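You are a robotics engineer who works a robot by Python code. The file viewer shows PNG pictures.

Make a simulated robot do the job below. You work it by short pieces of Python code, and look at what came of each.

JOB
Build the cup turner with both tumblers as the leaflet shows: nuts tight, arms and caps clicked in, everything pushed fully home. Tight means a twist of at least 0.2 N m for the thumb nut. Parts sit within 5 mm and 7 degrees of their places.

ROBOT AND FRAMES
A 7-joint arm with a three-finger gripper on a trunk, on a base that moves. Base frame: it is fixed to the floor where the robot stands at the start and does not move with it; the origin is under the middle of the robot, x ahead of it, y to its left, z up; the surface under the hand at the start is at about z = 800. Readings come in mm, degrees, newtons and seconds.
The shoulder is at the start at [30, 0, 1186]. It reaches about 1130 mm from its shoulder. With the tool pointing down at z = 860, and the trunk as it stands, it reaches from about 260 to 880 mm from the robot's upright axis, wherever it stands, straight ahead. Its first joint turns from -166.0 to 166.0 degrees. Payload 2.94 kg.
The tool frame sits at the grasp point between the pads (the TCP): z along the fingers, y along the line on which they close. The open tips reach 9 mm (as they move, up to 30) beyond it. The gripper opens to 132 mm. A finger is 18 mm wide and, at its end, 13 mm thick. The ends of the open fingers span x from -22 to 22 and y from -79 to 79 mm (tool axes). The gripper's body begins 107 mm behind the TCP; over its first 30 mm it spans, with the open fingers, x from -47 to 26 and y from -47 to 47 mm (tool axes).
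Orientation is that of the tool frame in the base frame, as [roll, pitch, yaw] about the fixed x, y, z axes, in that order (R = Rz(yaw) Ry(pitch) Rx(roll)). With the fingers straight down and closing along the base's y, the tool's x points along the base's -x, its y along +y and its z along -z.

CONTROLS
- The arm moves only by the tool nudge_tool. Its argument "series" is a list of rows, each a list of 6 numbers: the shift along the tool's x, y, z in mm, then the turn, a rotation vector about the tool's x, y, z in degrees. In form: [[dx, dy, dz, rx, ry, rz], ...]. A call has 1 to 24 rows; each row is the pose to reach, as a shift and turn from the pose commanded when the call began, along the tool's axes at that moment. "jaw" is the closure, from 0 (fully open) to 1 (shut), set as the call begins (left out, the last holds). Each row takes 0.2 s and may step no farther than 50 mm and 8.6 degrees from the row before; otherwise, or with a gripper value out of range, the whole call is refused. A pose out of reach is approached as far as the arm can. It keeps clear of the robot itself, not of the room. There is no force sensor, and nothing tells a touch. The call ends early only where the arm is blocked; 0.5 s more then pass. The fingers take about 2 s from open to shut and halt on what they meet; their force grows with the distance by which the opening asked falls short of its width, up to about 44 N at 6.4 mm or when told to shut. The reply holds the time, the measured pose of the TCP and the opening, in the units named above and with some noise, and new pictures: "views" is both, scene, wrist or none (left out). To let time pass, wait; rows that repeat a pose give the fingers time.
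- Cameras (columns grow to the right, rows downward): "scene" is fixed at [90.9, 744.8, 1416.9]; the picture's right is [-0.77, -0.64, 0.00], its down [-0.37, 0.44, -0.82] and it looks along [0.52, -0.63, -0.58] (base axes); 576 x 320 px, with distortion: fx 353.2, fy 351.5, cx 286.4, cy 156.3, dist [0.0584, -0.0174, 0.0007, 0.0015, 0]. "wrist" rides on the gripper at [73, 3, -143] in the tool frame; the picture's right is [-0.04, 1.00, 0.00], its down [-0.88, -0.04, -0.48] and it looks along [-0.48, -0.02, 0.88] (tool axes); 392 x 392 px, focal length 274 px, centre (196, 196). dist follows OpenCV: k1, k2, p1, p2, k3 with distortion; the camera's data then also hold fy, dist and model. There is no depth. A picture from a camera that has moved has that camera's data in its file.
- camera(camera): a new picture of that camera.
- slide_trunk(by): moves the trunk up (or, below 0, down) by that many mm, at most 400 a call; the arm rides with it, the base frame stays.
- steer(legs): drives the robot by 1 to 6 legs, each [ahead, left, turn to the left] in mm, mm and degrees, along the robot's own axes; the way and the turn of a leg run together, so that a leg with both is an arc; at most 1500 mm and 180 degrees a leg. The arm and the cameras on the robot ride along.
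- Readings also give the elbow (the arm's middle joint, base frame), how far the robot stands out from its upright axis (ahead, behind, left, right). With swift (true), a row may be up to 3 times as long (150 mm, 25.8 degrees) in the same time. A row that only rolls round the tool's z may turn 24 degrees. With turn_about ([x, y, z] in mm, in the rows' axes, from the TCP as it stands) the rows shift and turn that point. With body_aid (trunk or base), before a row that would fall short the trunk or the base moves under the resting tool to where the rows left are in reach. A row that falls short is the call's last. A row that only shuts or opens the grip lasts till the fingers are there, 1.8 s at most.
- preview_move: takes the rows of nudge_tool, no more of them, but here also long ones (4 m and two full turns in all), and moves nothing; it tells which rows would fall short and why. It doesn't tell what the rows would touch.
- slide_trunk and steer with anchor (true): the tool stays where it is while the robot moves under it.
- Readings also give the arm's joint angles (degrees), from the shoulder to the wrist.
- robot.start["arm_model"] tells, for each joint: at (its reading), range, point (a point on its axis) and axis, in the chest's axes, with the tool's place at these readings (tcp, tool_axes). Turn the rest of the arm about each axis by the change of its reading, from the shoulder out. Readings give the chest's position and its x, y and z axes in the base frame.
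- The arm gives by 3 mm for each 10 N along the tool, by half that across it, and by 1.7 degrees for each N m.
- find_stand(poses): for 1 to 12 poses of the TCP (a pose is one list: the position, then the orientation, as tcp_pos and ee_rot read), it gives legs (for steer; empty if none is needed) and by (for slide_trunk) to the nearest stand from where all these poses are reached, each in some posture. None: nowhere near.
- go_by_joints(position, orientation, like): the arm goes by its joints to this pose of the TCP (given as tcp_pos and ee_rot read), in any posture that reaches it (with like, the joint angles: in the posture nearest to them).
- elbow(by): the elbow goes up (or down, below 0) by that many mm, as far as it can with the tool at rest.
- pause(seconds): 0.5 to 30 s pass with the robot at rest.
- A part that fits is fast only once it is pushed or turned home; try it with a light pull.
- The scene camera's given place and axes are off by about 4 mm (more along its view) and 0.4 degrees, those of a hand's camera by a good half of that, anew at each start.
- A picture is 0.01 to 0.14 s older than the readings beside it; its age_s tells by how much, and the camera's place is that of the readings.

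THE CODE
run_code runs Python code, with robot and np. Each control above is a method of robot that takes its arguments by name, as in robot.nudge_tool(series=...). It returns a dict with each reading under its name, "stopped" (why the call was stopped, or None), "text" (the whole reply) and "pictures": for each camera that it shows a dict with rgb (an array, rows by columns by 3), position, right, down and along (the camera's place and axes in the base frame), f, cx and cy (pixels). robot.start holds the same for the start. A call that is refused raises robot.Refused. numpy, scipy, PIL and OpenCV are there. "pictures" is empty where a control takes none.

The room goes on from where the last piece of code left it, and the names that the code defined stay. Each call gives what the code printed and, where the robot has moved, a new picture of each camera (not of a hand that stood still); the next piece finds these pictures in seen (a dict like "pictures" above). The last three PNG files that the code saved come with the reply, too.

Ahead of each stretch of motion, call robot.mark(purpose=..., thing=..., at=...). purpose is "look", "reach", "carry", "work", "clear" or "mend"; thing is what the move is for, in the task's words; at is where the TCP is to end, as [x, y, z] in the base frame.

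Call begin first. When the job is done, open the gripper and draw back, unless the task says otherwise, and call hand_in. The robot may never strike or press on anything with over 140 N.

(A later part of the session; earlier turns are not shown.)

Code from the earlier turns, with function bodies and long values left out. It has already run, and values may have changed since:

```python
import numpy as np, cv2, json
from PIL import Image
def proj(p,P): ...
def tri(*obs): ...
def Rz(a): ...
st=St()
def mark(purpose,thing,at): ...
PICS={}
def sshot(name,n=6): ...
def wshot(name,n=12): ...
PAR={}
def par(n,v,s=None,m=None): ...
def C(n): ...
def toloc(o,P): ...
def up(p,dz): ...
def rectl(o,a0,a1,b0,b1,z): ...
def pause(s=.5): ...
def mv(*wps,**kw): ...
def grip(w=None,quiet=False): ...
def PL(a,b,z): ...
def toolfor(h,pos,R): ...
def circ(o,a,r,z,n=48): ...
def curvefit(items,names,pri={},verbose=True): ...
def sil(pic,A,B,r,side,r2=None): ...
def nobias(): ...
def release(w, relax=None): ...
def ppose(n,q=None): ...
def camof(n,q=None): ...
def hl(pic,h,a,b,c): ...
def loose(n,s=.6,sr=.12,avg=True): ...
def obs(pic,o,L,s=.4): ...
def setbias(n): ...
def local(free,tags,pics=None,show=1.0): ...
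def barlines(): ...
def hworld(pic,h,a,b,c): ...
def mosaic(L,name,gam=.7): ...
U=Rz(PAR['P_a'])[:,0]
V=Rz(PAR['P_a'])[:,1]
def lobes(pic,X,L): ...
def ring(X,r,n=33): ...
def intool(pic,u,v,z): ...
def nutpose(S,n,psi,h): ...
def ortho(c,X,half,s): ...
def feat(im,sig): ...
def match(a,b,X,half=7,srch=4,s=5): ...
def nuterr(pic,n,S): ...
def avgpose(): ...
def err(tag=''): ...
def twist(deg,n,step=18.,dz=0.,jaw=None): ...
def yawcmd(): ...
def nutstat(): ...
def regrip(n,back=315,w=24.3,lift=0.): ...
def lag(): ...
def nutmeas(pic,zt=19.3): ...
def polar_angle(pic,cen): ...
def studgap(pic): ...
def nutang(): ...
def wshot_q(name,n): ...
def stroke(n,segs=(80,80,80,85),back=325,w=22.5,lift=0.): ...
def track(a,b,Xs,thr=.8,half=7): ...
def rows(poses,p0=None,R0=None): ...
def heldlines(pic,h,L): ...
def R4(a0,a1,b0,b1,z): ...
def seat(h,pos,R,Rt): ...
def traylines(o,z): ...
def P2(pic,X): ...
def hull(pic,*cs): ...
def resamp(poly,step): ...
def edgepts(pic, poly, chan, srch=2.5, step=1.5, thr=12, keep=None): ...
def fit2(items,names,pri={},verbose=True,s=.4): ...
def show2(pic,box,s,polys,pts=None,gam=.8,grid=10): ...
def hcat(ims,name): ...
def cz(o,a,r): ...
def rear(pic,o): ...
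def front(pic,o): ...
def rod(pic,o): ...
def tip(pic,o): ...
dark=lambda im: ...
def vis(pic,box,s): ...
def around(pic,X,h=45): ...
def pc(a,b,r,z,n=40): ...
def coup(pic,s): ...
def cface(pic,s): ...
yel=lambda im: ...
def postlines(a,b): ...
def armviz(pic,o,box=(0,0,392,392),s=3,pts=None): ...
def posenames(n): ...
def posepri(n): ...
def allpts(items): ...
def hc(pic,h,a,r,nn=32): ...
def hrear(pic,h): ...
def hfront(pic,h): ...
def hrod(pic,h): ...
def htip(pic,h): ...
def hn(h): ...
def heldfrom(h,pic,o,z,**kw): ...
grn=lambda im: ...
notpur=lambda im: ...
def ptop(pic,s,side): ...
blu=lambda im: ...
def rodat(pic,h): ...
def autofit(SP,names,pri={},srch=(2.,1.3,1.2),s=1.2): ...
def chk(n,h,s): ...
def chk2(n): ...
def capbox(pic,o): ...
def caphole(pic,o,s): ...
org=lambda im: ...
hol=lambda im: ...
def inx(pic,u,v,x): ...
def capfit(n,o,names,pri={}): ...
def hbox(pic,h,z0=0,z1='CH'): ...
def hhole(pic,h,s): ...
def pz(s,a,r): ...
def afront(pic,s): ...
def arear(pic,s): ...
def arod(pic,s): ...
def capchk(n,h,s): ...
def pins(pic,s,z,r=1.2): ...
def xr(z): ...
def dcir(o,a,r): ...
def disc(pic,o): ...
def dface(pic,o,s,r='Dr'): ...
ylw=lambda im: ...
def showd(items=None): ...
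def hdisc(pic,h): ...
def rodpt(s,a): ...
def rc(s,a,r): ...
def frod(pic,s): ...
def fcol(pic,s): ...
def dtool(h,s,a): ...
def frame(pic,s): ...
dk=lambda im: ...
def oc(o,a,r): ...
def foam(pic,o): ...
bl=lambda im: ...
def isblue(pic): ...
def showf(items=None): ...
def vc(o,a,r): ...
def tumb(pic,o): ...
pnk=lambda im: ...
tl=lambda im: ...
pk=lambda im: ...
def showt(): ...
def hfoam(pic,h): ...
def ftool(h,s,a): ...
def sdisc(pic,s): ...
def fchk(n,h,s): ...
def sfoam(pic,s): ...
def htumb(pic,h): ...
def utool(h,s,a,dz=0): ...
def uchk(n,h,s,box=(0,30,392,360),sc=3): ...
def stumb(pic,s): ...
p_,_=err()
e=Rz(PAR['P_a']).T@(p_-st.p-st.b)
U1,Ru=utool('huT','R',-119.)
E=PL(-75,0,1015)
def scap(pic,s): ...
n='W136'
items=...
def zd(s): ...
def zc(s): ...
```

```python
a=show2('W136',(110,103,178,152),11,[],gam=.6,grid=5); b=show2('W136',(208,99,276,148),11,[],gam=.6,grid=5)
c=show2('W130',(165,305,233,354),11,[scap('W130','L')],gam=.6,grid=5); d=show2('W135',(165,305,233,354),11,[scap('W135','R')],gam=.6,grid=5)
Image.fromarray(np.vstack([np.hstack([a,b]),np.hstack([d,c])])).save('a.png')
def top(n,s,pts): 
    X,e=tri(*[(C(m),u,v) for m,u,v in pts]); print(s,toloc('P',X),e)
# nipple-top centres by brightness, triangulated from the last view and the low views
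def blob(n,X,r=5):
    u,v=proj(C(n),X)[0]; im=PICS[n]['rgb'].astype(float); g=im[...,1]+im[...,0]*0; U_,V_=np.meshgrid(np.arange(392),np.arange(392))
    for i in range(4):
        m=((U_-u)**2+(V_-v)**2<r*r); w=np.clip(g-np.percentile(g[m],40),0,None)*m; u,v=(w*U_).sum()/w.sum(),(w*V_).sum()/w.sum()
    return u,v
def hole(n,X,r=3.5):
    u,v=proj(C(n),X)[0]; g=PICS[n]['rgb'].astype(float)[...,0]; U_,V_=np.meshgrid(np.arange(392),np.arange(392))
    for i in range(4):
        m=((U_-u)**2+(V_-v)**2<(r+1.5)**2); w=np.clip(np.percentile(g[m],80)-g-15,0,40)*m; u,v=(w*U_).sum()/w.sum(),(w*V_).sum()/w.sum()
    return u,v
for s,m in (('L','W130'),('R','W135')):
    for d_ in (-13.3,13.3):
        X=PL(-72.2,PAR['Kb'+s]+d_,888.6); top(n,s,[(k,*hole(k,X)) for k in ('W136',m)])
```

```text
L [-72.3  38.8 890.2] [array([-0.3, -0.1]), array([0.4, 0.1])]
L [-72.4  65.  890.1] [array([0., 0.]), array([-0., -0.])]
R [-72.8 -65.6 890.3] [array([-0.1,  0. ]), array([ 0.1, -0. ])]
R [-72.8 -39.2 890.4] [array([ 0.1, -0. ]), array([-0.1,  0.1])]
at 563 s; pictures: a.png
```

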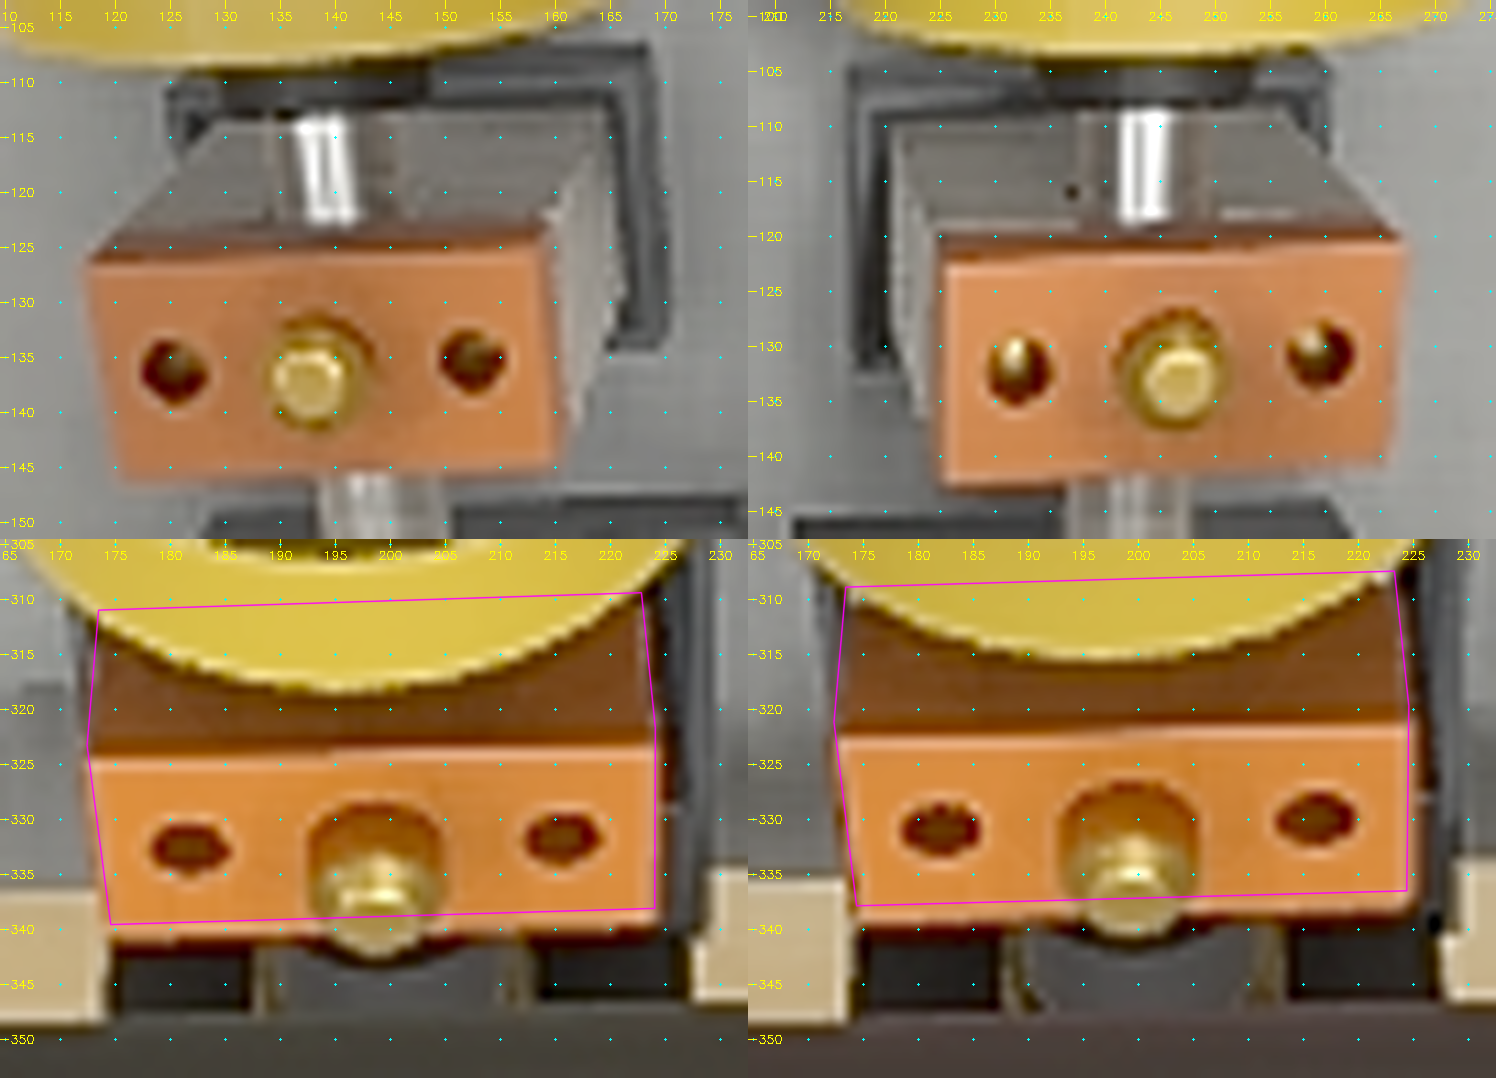

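Request:
hand_in()

```text
Handed in.
```

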